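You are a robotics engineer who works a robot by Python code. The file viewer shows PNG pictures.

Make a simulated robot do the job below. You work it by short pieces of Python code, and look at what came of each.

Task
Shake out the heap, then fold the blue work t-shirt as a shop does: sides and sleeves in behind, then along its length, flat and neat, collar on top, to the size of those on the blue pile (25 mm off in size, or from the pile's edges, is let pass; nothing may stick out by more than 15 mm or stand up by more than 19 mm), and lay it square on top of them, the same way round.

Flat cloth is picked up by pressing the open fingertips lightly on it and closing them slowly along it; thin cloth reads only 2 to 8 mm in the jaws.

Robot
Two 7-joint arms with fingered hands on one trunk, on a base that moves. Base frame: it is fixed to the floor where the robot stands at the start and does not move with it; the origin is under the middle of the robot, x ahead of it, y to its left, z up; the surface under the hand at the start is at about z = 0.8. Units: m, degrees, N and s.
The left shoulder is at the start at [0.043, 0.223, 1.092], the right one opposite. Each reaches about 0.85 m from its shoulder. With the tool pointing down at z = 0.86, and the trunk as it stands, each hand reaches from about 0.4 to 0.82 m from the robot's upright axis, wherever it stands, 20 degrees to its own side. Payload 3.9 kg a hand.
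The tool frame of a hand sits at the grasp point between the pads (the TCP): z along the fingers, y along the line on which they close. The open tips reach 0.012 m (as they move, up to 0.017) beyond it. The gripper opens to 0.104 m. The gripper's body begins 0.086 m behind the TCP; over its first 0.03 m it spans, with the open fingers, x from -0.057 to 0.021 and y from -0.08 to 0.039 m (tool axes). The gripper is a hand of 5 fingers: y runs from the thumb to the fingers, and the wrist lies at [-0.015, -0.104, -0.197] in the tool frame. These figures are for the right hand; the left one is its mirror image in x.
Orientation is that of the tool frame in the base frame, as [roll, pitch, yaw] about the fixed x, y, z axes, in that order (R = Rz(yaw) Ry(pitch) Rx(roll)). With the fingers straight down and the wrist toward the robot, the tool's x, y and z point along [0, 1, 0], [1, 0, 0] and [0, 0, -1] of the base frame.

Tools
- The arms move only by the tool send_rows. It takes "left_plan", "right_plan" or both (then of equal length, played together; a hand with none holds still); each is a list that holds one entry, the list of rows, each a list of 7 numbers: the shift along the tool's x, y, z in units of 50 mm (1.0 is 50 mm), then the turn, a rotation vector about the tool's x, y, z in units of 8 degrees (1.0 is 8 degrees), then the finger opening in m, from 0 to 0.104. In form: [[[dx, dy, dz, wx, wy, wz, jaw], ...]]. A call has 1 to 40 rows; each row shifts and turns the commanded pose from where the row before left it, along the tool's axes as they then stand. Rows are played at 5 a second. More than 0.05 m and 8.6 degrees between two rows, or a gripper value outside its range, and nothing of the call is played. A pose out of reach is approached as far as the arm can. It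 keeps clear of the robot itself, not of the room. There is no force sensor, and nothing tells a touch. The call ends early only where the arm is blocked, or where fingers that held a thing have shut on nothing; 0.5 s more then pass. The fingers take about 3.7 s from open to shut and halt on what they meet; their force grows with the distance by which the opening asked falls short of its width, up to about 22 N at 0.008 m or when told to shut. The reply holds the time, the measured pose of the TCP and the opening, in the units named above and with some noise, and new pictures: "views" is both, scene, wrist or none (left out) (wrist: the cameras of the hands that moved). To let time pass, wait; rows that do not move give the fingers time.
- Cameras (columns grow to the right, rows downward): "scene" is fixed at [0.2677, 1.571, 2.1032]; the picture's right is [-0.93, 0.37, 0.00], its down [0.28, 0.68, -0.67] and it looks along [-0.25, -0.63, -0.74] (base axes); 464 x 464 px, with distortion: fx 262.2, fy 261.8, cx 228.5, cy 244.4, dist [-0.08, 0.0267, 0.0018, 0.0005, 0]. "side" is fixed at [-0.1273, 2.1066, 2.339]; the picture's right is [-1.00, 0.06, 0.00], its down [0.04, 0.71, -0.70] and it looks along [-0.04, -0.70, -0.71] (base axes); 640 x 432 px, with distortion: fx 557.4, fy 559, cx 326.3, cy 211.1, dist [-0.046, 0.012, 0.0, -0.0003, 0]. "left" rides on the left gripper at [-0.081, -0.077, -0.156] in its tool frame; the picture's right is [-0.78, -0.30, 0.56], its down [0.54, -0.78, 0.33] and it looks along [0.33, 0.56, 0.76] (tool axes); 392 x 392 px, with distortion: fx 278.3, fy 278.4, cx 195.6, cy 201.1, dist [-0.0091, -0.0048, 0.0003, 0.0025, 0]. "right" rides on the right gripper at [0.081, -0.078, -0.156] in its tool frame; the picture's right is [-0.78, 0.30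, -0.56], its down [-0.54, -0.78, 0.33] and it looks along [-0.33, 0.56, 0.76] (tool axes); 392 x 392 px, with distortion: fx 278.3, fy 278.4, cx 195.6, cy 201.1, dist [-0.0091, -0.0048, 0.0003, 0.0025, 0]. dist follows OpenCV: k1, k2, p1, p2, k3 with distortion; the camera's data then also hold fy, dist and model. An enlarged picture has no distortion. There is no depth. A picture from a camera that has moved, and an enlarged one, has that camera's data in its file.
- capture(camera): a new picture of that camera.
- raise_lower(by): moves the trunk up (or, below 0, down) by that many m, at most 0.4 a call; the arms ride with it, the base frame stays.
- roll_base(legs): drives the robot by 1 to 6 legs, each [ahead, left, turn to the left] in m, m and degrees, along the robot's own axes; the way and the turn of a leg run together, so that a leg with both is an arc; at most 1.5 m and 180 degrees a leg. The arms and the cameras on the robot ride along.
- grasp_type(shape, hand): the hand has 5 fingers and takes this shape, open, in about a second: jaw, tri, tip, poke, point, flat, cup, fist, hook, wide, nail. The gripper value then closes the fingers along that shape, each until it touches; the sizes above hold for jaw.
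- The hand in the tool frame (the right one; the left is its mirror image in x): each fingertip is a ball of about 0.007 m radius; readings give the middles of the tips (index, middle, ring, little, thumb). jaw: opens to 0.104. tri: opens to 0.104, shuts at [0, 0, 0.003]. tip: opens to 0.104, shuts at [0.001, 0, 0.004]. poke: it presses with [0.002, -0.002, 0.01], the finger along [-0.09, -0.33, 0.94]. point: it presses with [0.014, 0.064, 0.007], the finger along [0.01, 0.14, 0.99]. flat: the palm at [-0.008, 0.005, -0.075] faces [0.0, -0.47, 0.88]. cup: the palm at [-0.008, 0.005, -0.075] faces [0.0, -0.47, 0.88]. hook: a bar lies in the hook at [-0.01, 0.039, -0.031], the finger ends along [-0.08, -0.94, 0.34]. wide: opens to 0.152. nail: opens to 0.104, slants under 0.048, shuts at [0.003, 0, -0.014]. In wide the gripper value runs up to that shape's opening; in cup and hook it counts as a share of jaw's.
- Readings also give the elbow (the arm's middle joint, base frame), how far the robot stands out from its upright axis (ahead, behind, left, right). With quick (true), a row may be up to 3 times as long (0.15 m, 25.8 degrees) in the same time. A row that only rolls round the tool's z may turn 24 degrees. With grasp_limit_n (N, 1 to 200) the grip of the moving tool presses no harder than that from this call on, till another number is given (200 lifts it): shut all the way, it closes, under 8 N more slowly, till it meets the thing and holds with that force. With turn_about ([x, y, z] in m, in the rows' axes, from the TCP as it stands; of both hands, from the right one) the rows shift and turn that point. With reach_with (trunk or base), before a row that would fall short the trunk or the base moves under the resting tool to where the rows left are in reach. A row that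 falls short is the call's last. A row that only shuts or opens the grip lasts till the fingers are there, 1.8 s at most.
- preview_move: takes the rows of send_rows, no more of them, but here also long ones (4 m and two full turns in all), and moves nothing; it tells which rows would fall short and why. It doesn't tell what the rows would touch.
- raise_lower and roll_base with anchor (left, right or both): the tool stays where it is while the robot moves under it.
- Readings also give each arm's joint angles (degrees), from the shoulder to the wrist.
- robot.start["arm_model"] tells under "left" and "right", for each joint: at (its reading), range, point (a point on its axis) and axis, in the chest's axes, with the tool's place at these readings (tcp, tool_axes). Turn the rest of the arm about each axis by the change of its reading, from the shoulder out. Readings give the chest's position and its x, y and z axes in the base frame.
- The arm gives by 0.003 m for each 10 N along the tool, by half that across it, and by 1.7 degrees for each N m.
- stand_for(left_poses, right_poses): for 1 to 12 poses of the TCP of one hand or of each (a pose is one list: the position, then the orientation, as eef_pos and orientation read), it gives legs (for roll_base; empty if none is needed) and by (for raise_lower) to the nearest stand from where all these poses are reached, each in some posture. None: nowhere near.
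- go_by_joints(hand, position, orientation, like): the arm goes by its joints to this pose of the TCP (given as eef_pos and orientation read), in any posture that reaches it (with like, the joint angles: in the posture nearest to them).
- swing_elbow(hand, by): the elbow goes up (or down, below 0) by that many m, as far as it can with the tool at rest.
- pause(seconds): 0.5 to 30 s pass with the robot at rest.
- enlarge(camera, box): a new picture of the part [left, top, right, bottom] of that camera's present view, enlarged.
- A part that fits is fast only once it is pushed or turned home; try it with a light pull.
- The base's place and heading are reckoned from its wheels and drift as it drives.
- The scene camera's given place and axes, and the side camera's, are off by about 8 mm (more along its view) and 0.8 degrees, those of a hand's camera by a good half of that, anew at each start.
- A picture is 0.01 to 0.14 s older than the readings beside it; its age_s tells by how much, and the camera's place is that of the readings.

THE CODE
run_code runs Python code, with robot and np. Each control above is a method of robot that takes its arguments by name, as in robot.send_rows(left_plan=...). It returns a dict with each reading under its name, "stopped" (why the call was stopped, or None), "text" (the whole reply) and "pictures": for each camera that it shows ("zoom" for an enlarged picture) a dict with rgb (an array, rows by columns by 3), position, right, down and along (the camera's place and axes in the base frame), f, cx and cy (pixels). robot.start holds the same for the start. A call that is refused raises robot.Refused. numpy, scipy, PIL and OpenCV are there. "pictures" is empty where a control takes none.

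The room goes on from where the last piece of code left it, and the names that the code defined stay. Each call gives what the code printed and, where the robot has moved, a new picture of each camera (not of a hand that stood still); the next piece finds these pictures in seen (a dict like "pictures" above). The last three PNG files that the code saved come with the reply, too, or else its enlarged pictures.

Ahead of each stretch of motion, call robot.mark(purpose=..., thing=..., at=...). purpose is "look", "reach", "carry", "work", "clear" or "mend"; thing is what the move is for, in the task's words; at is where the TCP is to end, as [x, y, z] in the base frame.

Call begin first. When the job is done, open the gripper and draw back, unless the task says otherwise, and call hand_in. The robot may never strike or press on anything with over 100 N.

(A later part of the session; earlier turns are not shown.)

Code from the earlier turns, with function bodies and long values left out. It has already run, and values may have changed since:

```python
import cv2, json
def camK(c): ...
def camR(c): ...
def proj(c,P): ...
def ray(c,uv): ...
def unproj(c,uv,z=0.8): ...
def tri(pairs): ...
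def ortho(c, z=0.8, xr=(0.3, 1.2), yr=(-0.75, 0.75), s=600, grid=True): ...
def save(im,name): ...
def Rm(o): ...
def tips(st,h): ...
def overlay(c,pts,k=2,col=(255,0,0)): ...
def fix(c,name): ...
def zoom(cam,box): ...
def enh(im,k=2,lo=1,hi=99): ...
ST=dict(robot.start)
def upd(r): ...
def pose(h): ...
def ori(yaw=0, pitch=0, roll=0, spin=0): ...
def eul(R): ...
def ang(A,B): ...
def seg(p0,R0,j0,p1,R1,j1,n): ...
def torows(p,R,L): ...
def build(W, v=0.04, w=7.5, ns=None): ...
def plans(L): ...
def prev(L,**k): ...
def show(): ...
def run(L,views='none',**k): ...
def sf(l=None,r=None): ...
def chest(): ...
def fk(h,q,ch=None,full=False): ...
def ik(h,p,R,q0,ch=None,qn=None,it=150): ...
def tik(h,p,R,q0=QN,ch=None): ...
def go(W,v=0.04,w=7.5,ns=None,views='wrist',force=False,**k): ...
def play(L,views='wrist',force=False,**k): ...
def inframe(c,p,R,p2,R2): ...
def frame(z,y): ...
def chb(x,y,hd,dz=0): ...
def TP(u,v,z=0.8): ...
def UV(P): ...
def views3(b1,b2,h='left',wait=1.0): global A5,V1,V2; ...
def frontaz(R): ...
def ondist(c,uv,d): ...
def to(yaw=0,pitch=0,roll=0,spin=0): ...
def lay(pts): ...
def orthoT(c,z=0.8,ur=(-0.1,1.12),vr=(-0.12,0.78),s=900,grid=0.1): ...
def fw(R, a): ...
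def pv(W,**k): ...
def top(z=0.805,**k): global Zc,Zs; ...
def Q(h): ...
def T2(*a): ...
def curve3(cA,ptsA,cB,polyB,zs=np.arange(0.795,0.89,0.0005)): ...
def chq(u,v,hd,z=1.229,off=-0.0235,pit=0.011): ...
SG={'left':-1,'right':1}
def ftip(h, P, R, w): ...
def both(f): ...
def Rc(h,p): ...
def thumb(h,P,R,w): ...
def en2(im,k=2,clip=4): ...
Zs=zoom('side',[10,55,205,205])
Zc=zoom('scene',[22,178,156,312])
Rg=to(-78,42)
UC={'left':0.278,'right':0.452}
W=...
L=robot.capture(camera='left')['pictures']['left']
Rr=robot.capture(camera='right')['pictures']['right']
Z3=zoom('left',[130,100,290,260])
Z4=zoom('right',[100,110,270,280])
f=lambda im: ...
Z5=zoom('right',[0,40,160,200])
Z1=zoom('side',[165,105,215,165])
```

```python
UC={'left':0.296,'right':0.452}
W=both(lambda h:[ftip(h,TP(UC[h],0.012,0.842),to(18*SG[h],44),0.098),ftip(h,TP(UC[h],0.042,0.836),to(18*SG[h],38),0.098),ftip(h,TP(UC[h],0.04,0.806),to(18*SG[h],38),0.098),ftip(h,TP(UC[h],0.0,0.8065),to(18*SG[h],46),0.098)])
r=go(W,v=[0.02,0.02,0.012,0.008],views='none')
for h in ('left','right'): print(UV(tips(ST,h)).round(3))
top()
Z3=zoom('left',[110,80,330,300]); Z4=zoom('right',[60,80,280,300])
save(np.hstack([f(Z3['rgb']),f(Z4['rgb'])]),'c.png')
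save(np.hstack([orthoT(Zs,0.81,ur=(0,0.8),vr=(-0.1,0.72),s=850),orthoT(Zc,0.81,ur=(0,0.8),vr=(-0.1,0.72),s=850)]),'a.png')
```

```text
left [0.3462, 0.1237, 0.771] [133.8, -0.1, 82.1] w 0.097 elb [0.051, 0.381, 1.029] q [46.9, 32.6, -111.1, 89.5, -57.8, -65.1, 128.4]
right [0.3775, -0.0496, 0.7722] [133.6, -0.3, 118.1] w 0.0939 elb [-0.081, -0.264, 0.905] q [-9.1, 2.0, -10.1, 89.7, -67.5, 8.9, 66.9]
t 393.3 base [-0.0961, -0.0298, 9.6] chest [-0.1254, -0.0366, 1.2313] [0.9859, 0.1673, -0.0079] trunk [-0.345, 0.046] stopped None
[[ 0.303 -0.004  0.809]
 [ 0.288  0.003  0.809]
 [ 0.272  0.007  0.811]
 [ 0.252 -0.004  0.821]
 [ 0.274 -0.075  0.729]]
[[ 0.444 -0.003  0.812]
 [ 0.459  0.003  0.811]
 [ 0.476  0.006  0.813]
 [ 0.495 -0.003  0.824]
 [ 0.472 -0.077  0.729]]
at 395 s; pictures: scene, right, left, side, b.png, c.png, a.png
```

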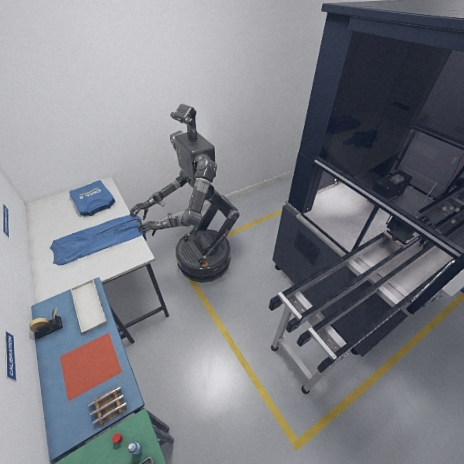

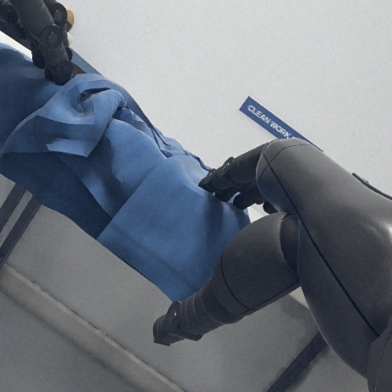

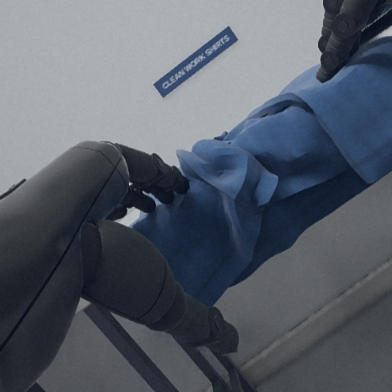

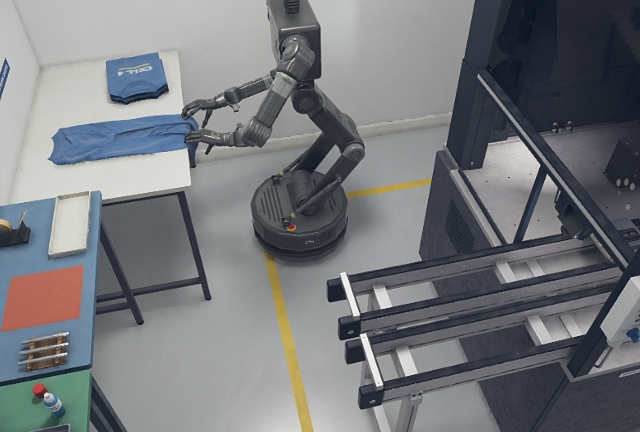

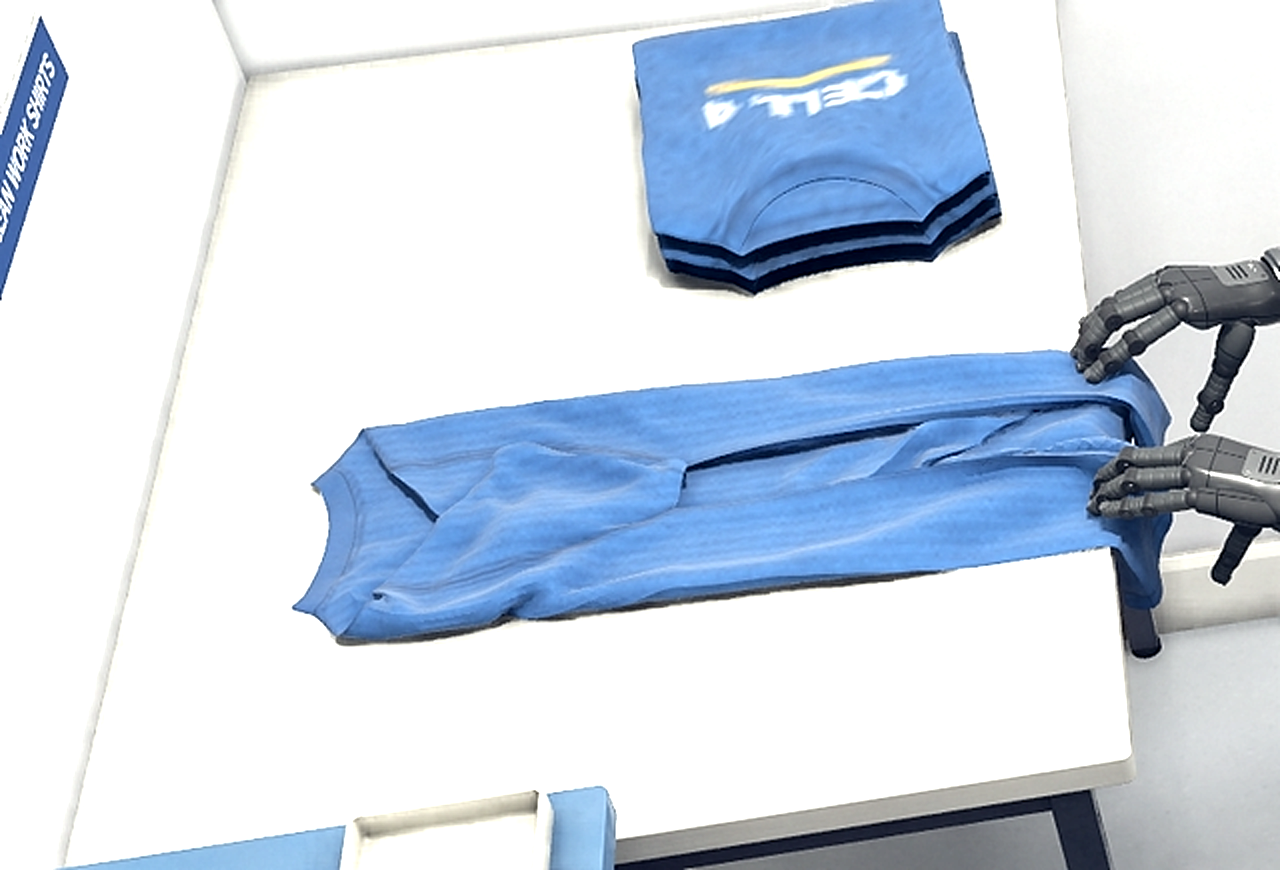

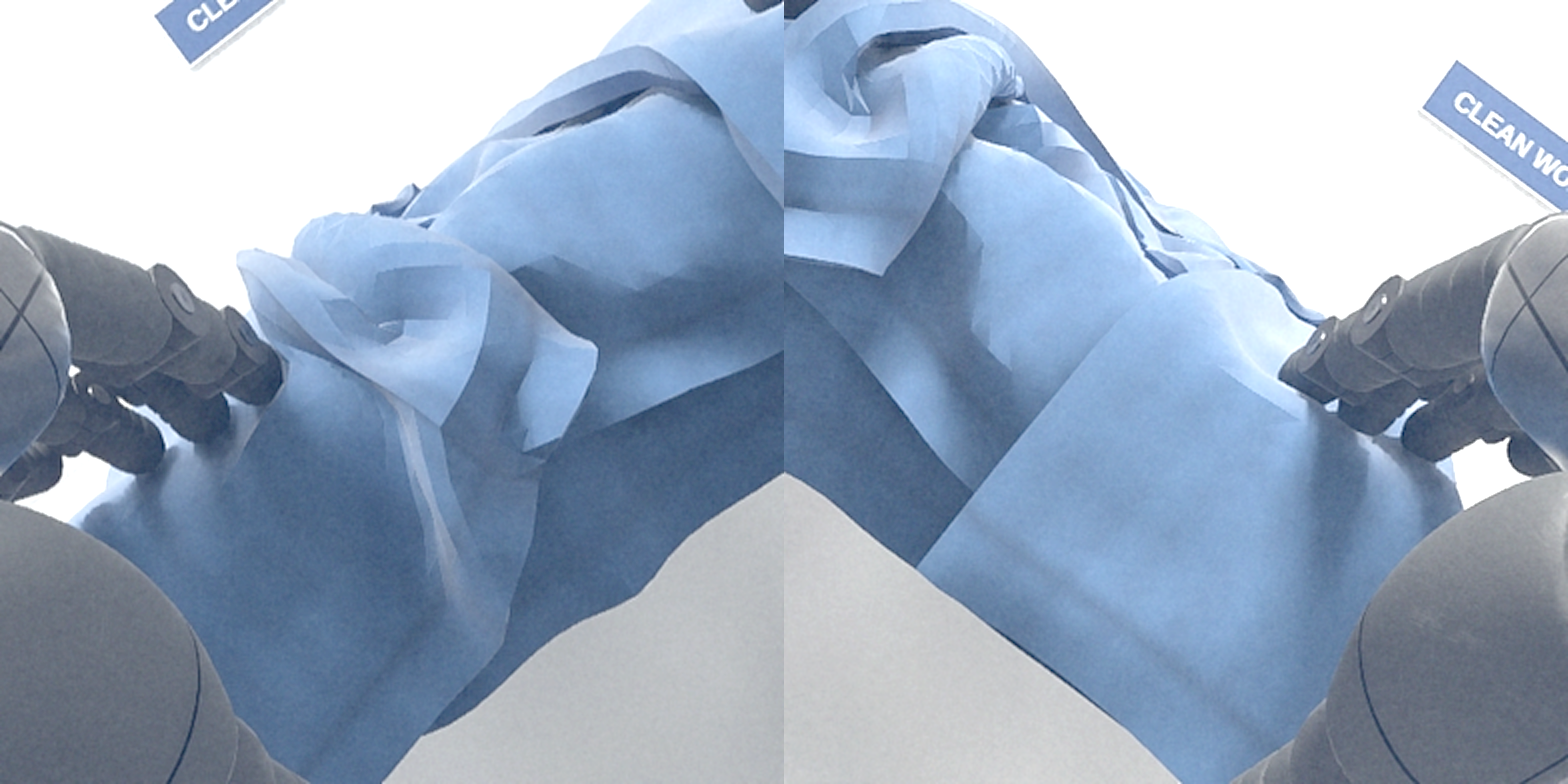

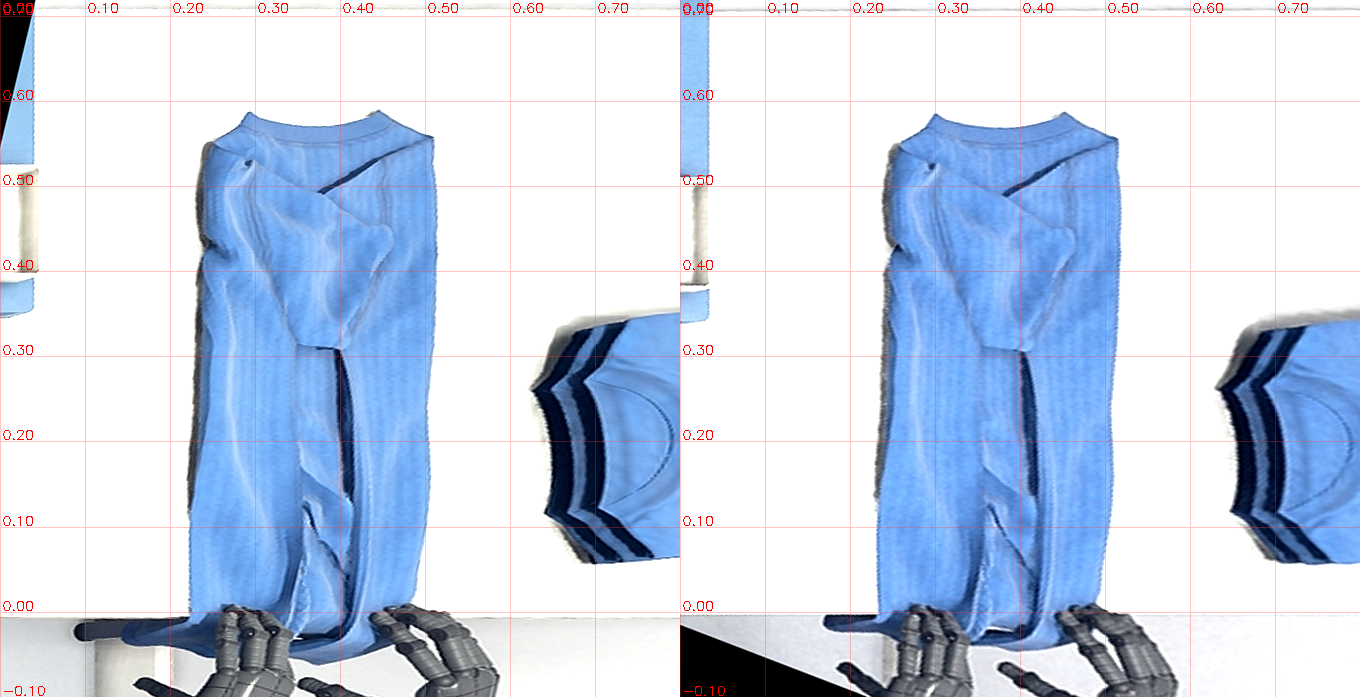

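```python
L=fix(robot.capture(camera='left')['pictures']['left'],'left'); Rr=fix(robot.capture(camera='right')['pictures']['right'],'right')
Z1=zoom('side',[160,105,220,165]); Z2=zoom('scene',[120,205,160,250])
save(np.hstack([f(L['rgb']),f(Rr['rgb'])]),'a.png'); save(enh(Z1['rgb']),'b.png'); save(enh(Z2['rgb']),'c.png')
```

```text
at 398 s; pictures: a.png, b.png, c.png
```

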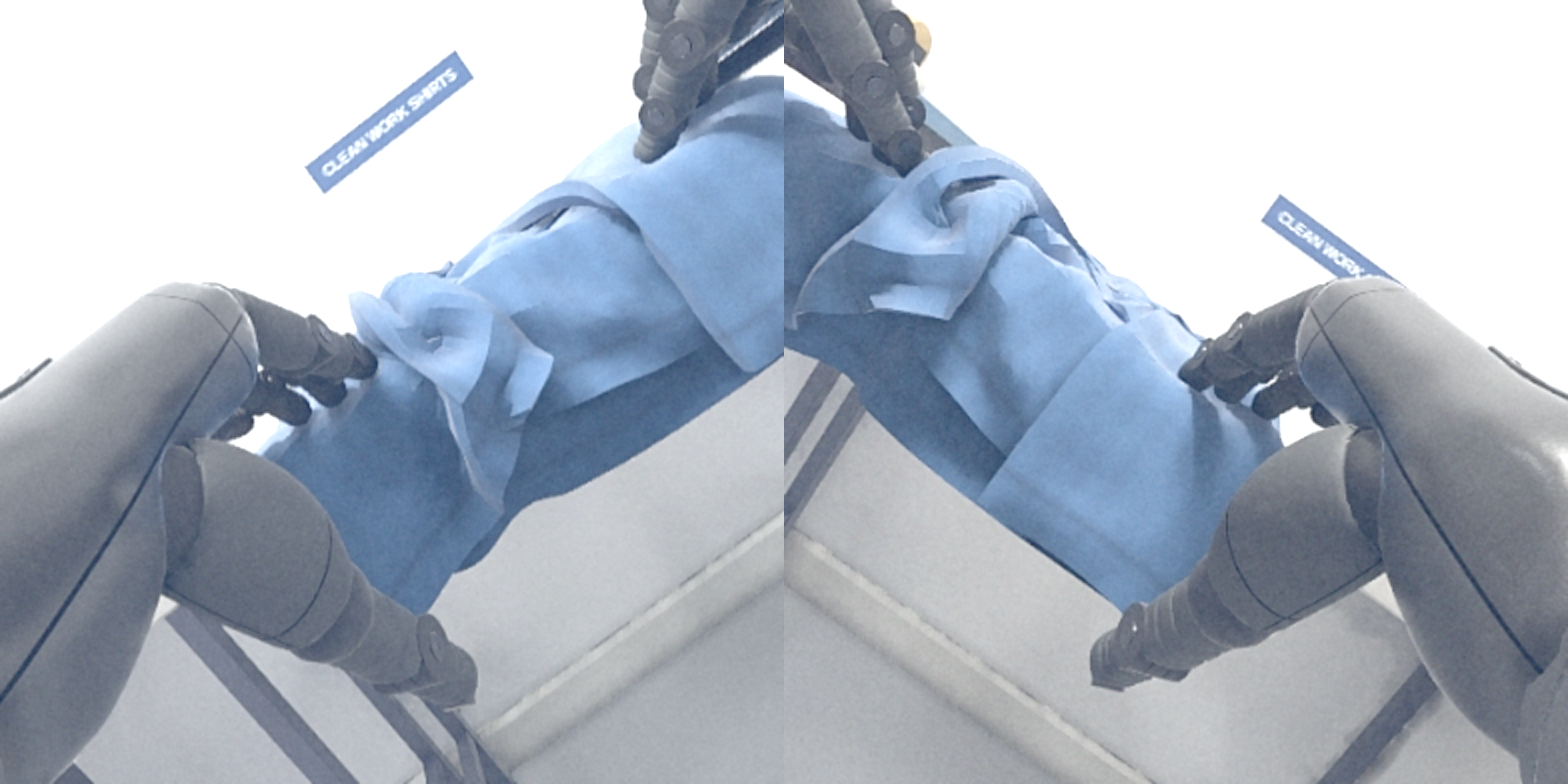

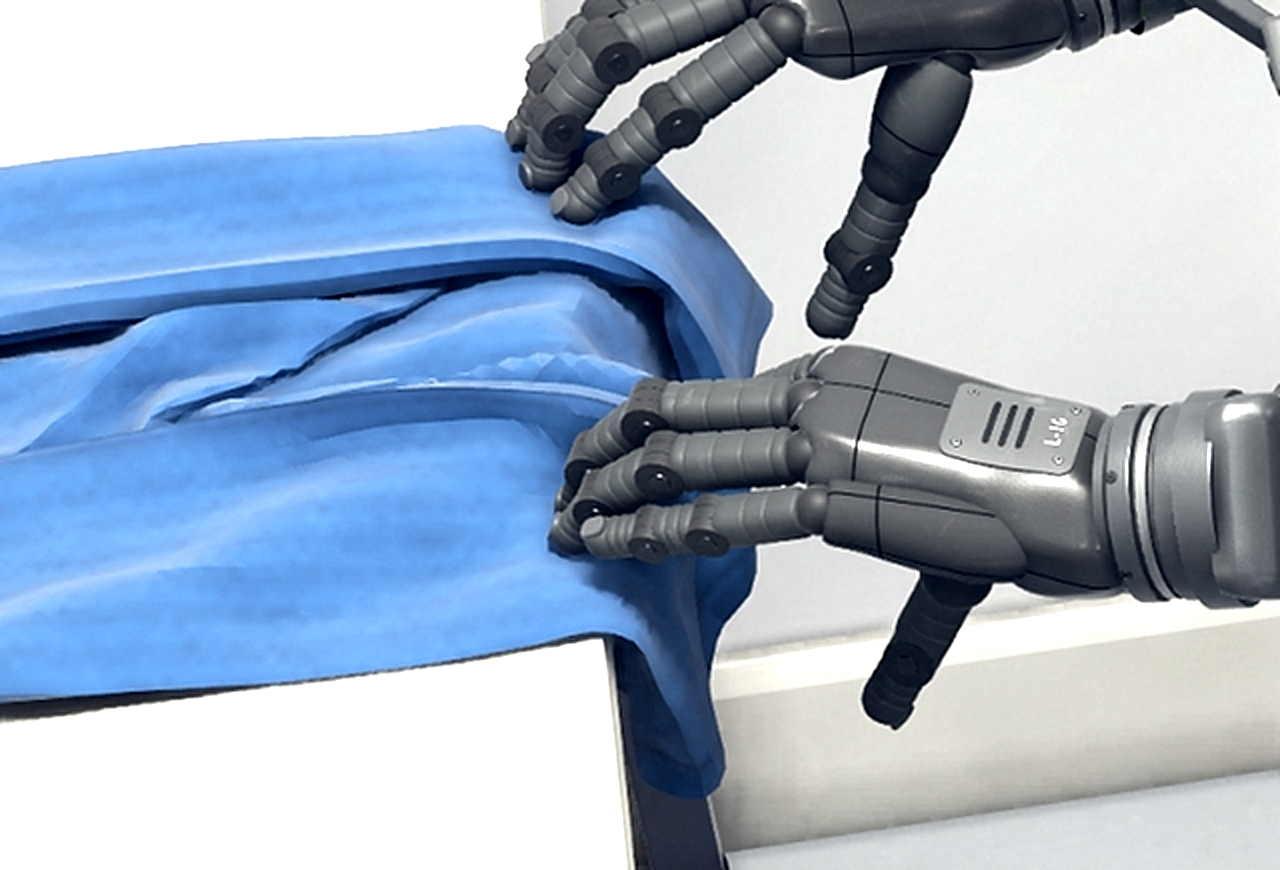

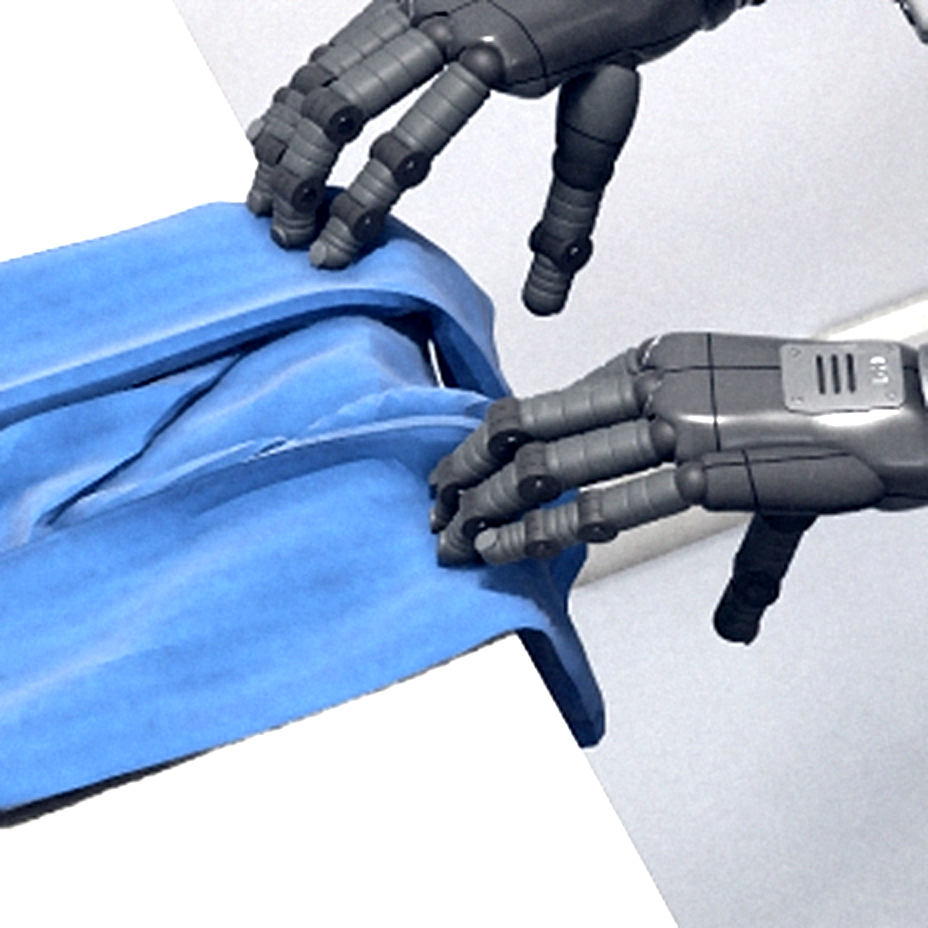

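```python
T2((L,(752,372)),(Rr,(194,500)))
T2((L,(503,513)),(Rr,(13,328)))
T2((L,(553,357)),(Rr,(164,320)))
T2((L,(512,417)),(Rr,(86,300)))
T2((Z1,(712,793)),(Z2,(595,742)))
T2((Z1,(772,305)),(Z2,(495,310)))
for c,px in ((L,(430,612)),(L,(455,572)),(L,(600,470)),(Rr,(340,615)),(Rr,(100,425)),(Rr,(70,385))):
    o=c['position']; P=unproj(c,np.array([px])/2,0.70)[0]; a=UV(np.array(o))[0]; b=UV(P)[0]
    print(px,[(a+(vv-a[1])/(b[1]-a[1])*(b-a)).round(3) for vv in (-0.02,-0.035)])
```

```text
[ 0.407 -0.047  0.736] [array([-1.9, -1.8]), array([-1.6,  2. ])]
[ 0.313 -0.028  0.739] [array([-0.8, -1. ]), array([-1.,  1.])]
[ 0.36  -0.034  0.776] [array([-1. , -1.3]), array([-1.1,  1.3])]
[ 0.336 -0.038  0.768] [array([0., 0.]), array([ 0., -0.])]
[ 0.292 -0.023  0.685] [array([0.2, 0.4]), array([-0.,  0.])]
[ 0.488 -0.063  0.725] [array([-0.3,  1.7]), array([ 0.1, -1.1])]
(430, 612) [array([ 0.267, -0.02 ,  0.72 ]), array([ 0.27 , -0.035,  0.727])]
(455, 572) [array([ 0.285, -0.02 ,  0.727]), array([ 0.287, -0.035,  0.734])]
(600, 470) [array([ 0.353, -0.02 ,  0.725]), array([ 0.35 , -0.035,  0.732])]
(340, 615) [array([ 0.475, -0.02 ,  0.721]), array([ 0.472, -0.035,  0.729])]
(100, 425) [array([ 0.357, -0.02 ,  0.726]), array([ 0.362, -0.035,  0.733])]
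(70, 385) [array([ 0.339, -0.02 ,  0.732]), array([ 0.346, -0.035,  0.739])]
at 398 s; pictures: none, as the robot has not moved
```

```python
UC={'left':0.289,'right':0.452}
Rk=lambda h,p: to(16*SG[h],p)
W=both(lambda h:[thumb(h,TP(UC[h]+0.012*SG[h],-0.06,0.709),Rk(h,62),0.104),thumb(h,TP(UC[h]+0.004*SG[h],-0.014,0.706),Rk(h,76),0.104),thumb(h,TP(UC[h],-0.019,0.742),Rk(h,80),0.072),thumb(h,TP(UC[h],-0.028,0.78),Rk(h,76),0.038)])
pv(W,v=0.015)
```

```text
['every row is in reach']
at 400 s; pictures: scene, side
```

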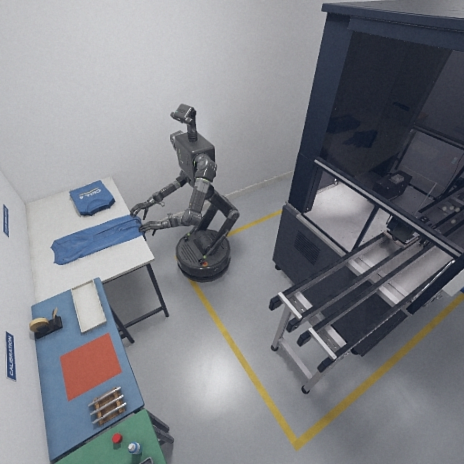

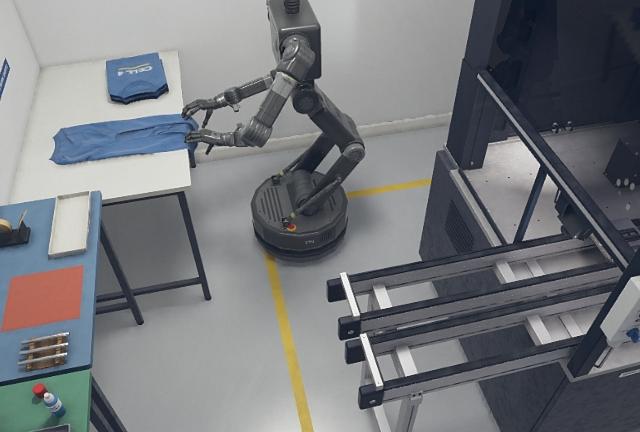

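```python
W1={h:W[h][:3] for h in W}
r=go(W1,v=0.015,ns=[None,None,6],views='none')
for h in ('left','right'): print(UV(tips(ST,h)).round(3))
L=fix(robot.capture(camera='left')['pictures']['left'],'left'); Rr=fix(robot.capture(camera='right')['pictures']['right'],'right')
Z1=zoom('side',[160,105,220,165])
save(np.hstack([f(L['rgb']),f(Rr['rgb'])]),'a.png'); save(enh(Z1['rgb']),'b.png')
```

```text
left [0.3728, 0.1236, 0.7839] [100.1, 0.2, 84.1] w 0.0678 elb [0.049, 0.285, 0.968] q [36.8, 14.9, -110.3, 49.6, -83.6, -90.7, 154.6]
right [0.4016, -0.0351, 0.7822] [100.7, 0.2, 116.1] w 0.071 elb [0.024, -0.273, 0.911] q [9.3, 7.9, -35.0, 50.2, 23.3, 63.1, -8.3]
t 404.6 base [-0.0961, -0.0298, 9.6] chest [-0.1236, -0.0371, 1.2308] [0.9859, 0.1673, -0.0095] trunk [-0.345, 0.046] stopped None
[[ 0.299 -0.005  0.824]
 [ 0.283 -0.001  0.826]
 [ 0.266  0.001  0.827]
 [ 0.249 -0.008  0.832]
 [ 0.29  -0.018  0.741]]
[[ 0.442 -0.004  0.823]
 [ 0.458 -0.001  0.824]
 [ 0.476  0.001  0.826]
 [ 0.493 -0.007  0.826]
 [ 0.453 -0.019  0.74 ]]
at 405 s; pictures: scene, right, left, side, a.png, b.png
```

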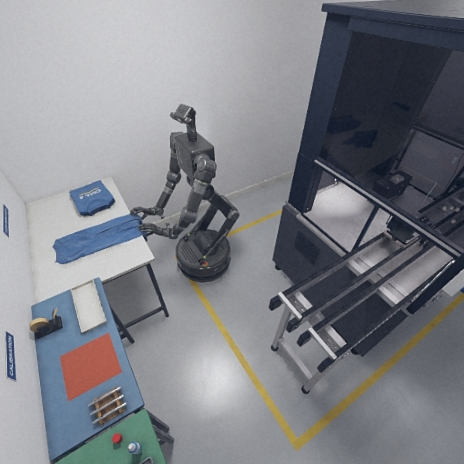

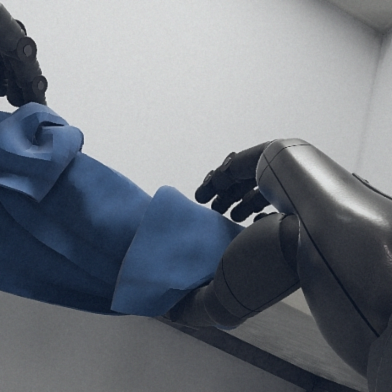

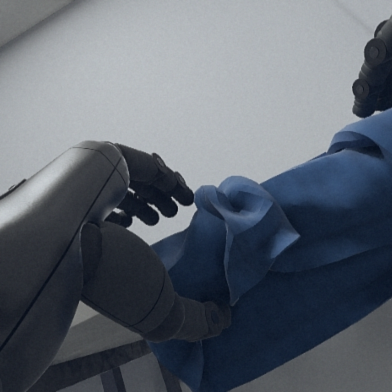

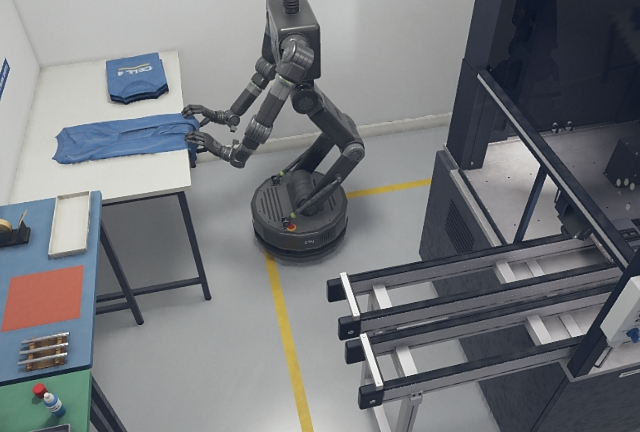

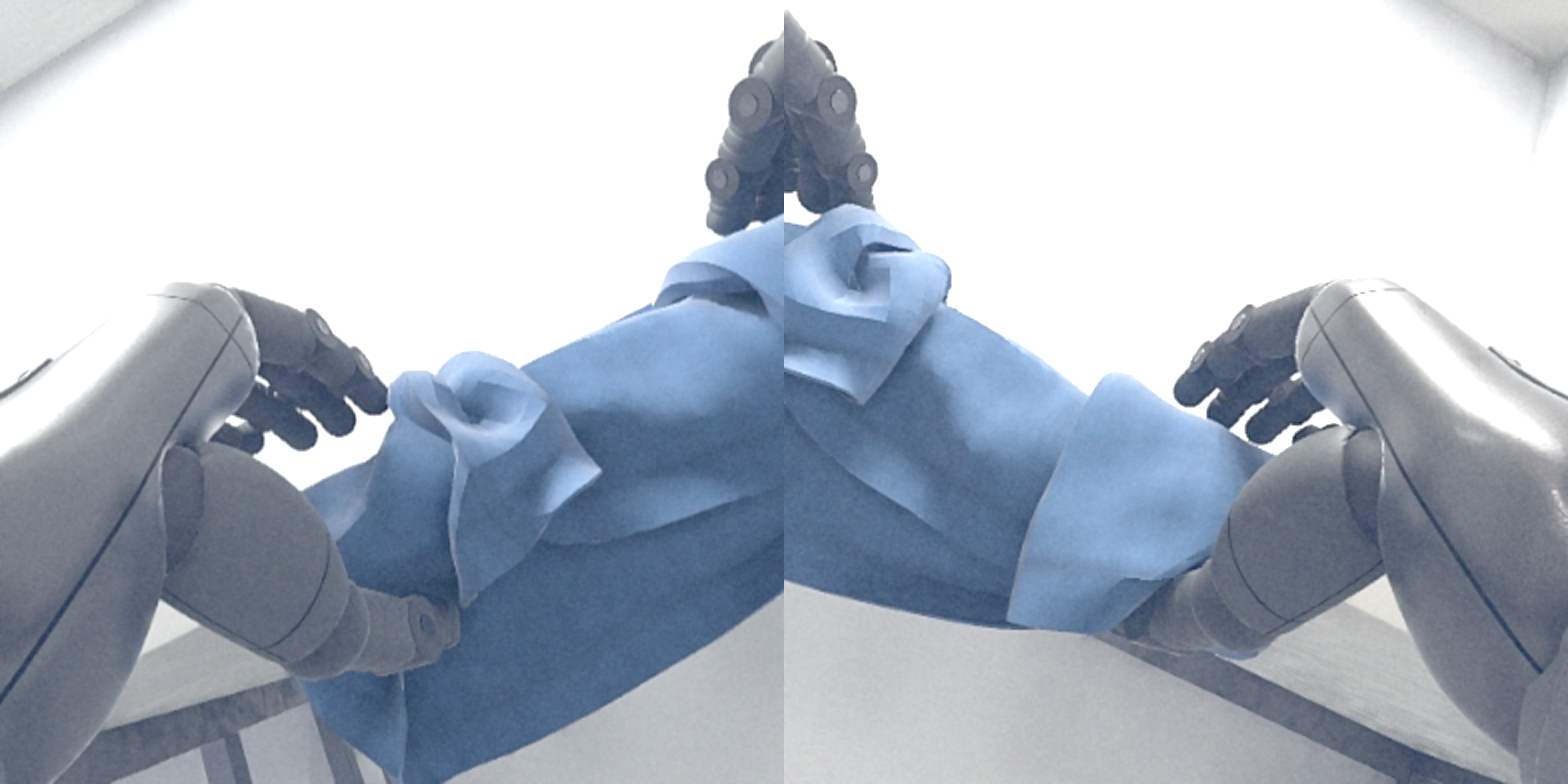

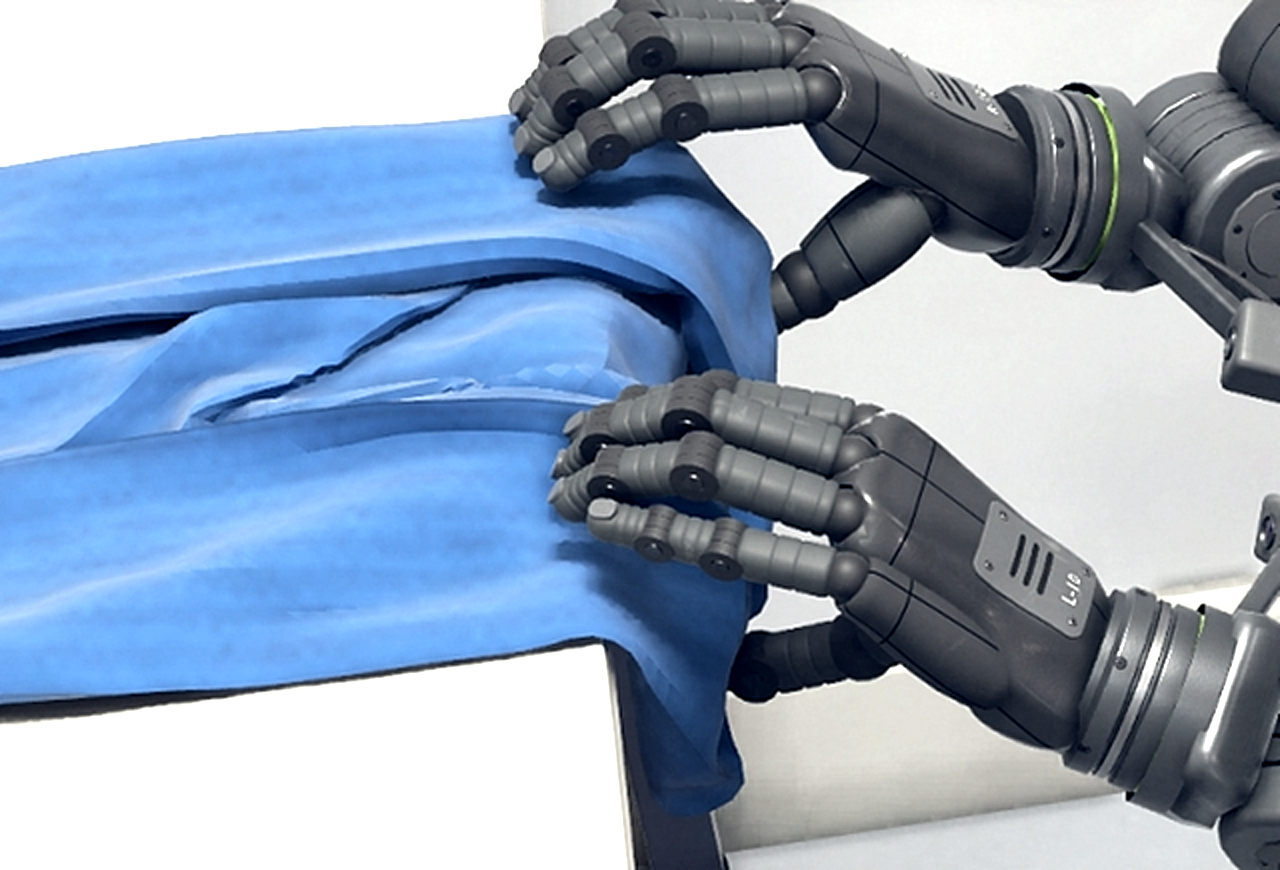

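```python
h='right'; WR=[thumb(h,TP(UC[h],-0.034,0.762),Rk(h,80),0.058),thumb(h,TP(UC[h],-0.046,0.785),Rk(h,78),0.034),thumb(h,TP(UC[h],-0.047,0.798),Rk(h,76),0.0),(None,None,0.0)]
h='left'; WL=[ftip(h,TP(0.285,-0.002,0.818),Rk(h,70),0.104),ftip(h,TP(0.285,0.0,0.806),Rk(h,70),0.104),ftip(h,TP(0.285,0.034,0.806),Rk(h,74),0.104),None]
r=go({'left':WL,'right':WR},v=0.012,ns=[6,4,7,2],views='none')
for h in ('left','right'): print(UV(tips(ST,h)).round(3))
L=fix(robot.capture(camera='left')['pictures']['left'],'left'); Rr=fix(robot.capture(camera='right')['pictures']['right'],'right')
Z1=zoom('side',[130,95,220,175])
save(np.hstack([f(L['rgb']),f(Rr['rgb'])]),'a.png'); save(enh(Z1['rgb']),'b.png')
```

```text
left [0.3977, 0.1359, 0.7542] [105.7, 0.0, 84.3] w 0.0965 elb [0.054, 0.267, 0.965] q [36.9, 11.5, -111.0, 39.9, -80.2, -84.1, 160.7]
right [0.3678, -0.0427, 0.8067] [103.6, -0.1, 116.0] w 0.0064 elb [-0.026, -0.307, 0.908] q [-0.5, 12.3, -32.6, 69.8, 25.0, 52.0, -13.4]
t 410.5 base [-0.0961, -0.0298, 9.6] chest [-0.1251, -0.0377, 1.2307] [0.9859, 0.1673, -0.0081] trunk [-0.345, 0.046] stopped None
[[ 0.293  0.029  0.808]
 [ 0.277  0.035  0.81 ]
 [ 0.26   0.035  0.812]
 [ 0.24   0.021  0.814]
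 [ 0.278 -0.001  0.697]]
[[ 0.445 -0.045  0.817]
 [ 0.463 -0.04   0.816]
 [ 0.48  -0.039  0.812]
 [ 0.497 -0.047  0.818]
 [ 0.451 -0.05   0.803]]
at 411 s; pictures: scene, right, left, side, a.png, b.png
```

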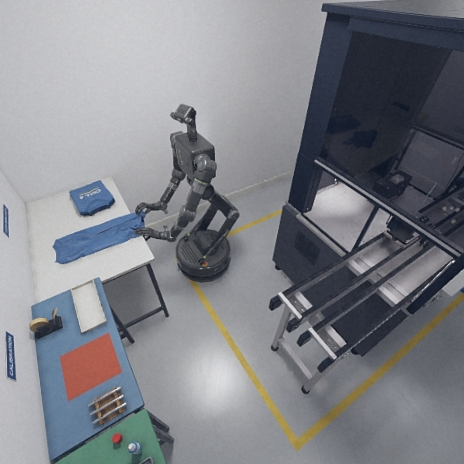

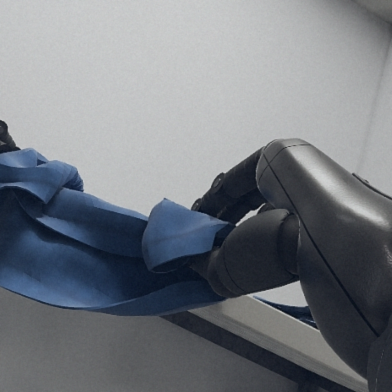

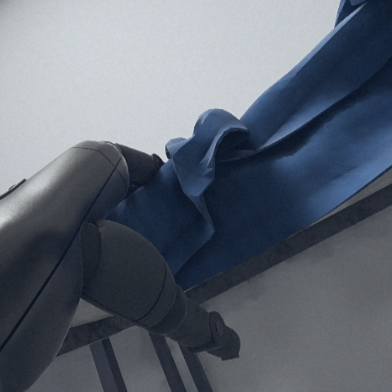

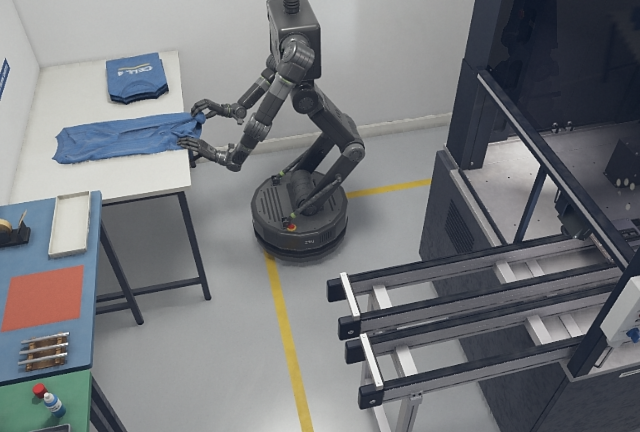

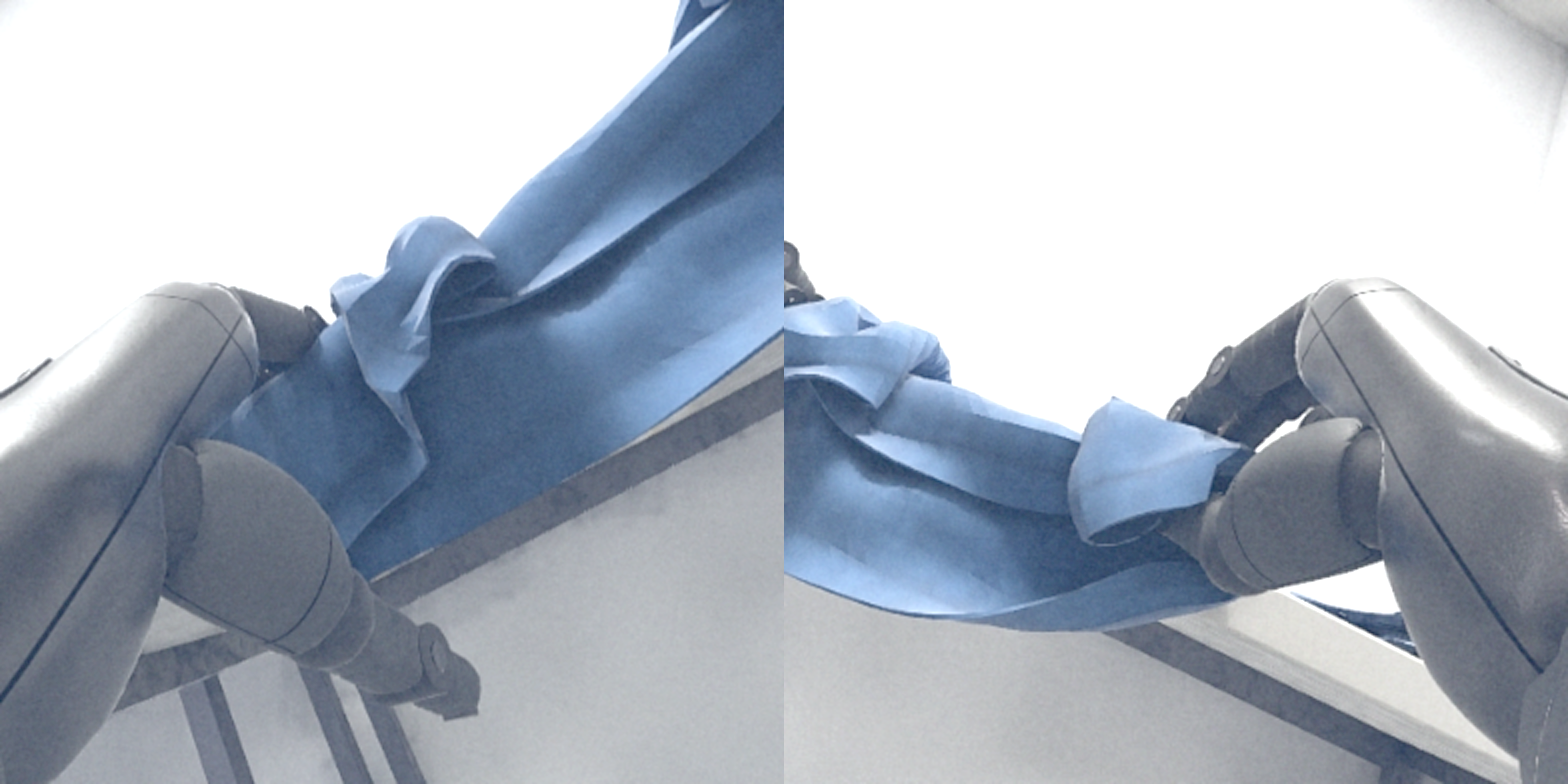

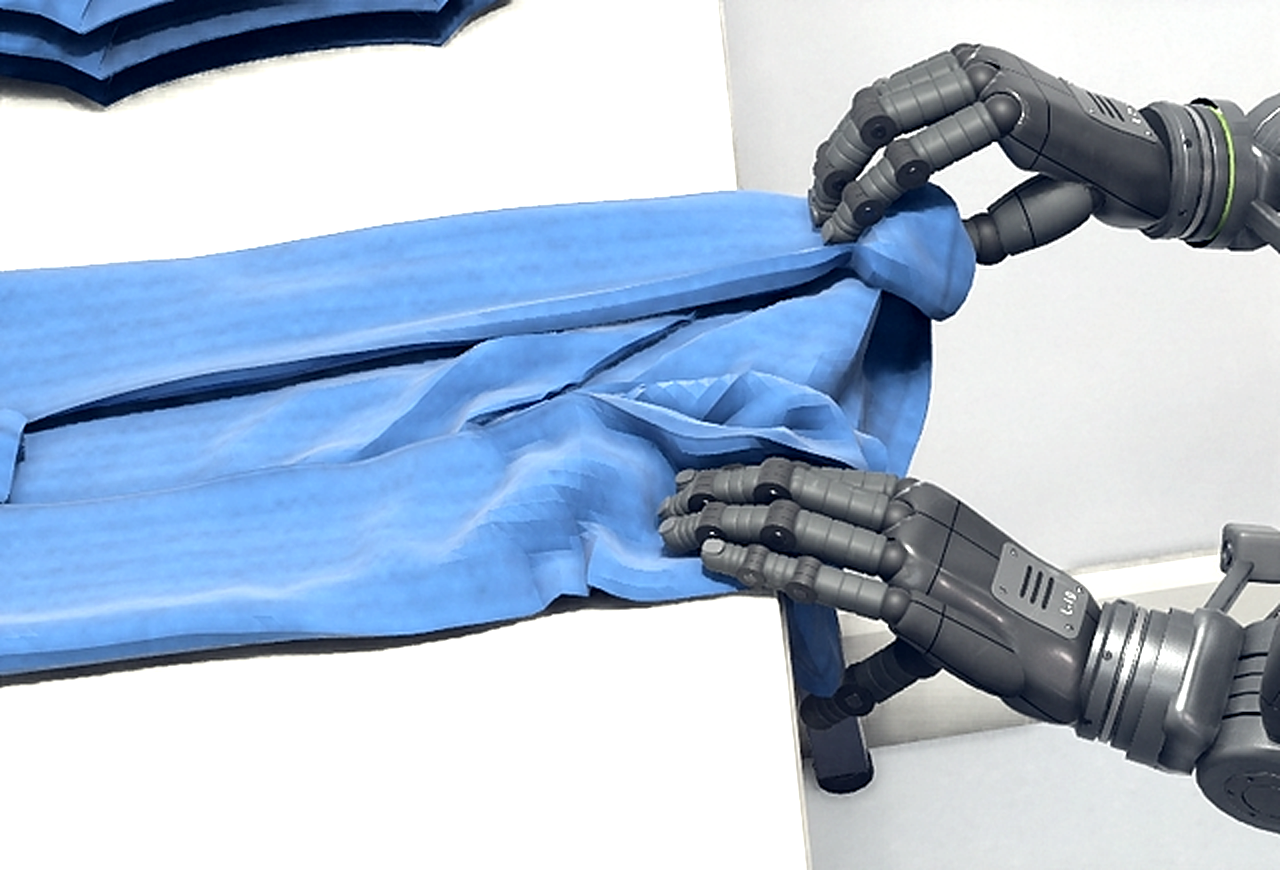

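```python
Z4=zoom('right',[120,170,290,340]); Z3=zoom('left',[282,0,392,200])
g=lambda im: np.clip(255*(cv2.resize(np.ascontiguousarray(im),None,fx=2,fy=2,interpolation=cv2.INTER_CUBIC)/120.0)**0.55,0,255).astype(np.uint8)
save(g(Z4['rgb']),'a.png'); save(g(Z3['rgb']),'b.png'); Z1=zoom('side',[175,100,215,135]); save(enh(Z1['rgb']),'c.png')
```

```text
at 413 s; pictures: a.png, b.png, c.png
```

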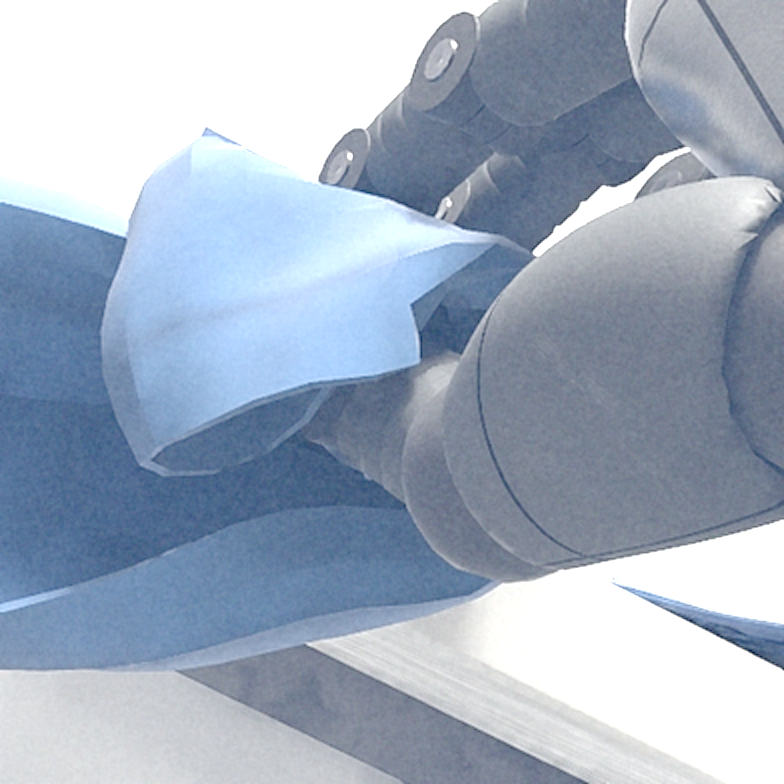

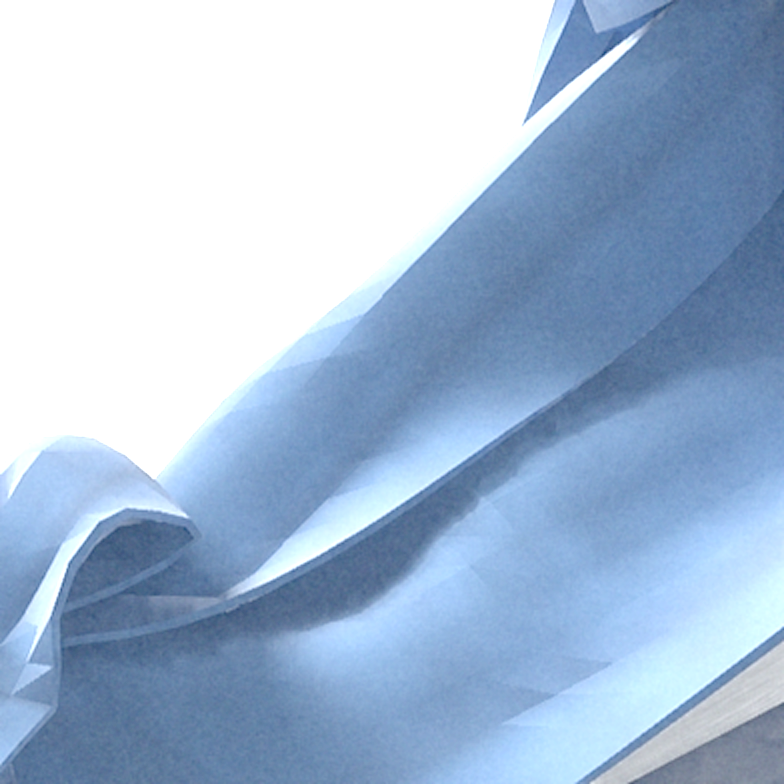

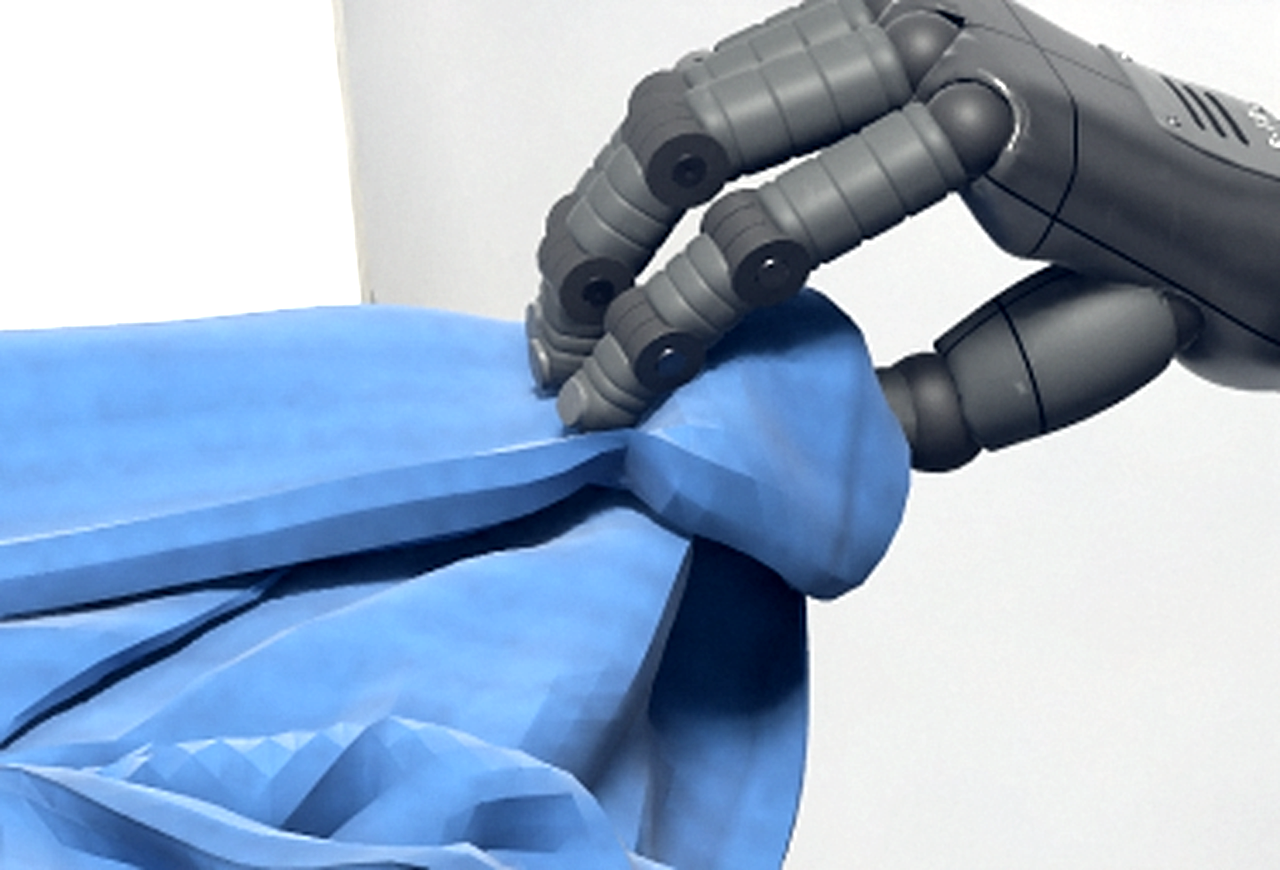

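```python
h='left'
WL=[ftip(h,TP(0.287,0.034,0.809),Rk(h,82),0.064),thumb(h,TP(0.287,-0.002,0.751),Rk(h,83),0.058),thumb(h,TP(0.287,-0.016,0.774),Rk(h,80),0.042)]
r=go({'left':WL},v=0.009,ns=[8,None,None],views='none')
print(UV(tips(ST,'left')).round(3))
L=fix(robot.capture(camera='left')['pictures']['left'],'left'); Rr=fix(robot.capture(camera='right')['pictures']['right'],'right')
Z1=zoom('side',[130,95,220,175])
save(np.hstack([f(L['rgb']),f(Rr['rgb'])]),'a.png'); save(enh(Z1['rgb']),'b.png')
```

```text
left [0.3736, 0.1268, 0.7994] [100.6, -0.3, 84.2] w 0.0416 elb [0.053, 0.304, 0.979] q [39.1, 18.1, -111.0, 56.6, -82.6, -90.1, 150.8]
right [0.369, -0.0422, 0.8064] [103.7, -0.1, 116.1] w 0.005 elb [-0.026, -0.307, 0.908] q [-0.5, 12.3, -32.6, 69.8, 25.0, 51.9, -13.4]
t 418.7 base [-0.0962, -0.0298, 9.6] chest [-0.1241, -0.0371, 1.2307] [0.9859, 0.1673, -0.009] trunk [-0.345, 0.046] stopped None
[[ 0.295 -0.006  0.826]
 [ 0.28  -0.002  0.826]
 [ 0.261 -0.     0.828]
 [ 0.244 -0.008  0.831]
 [ 0.287 -0.016  0.77 ]]
at 419 s; pictures: scene, left, side, a.png, b.png
```

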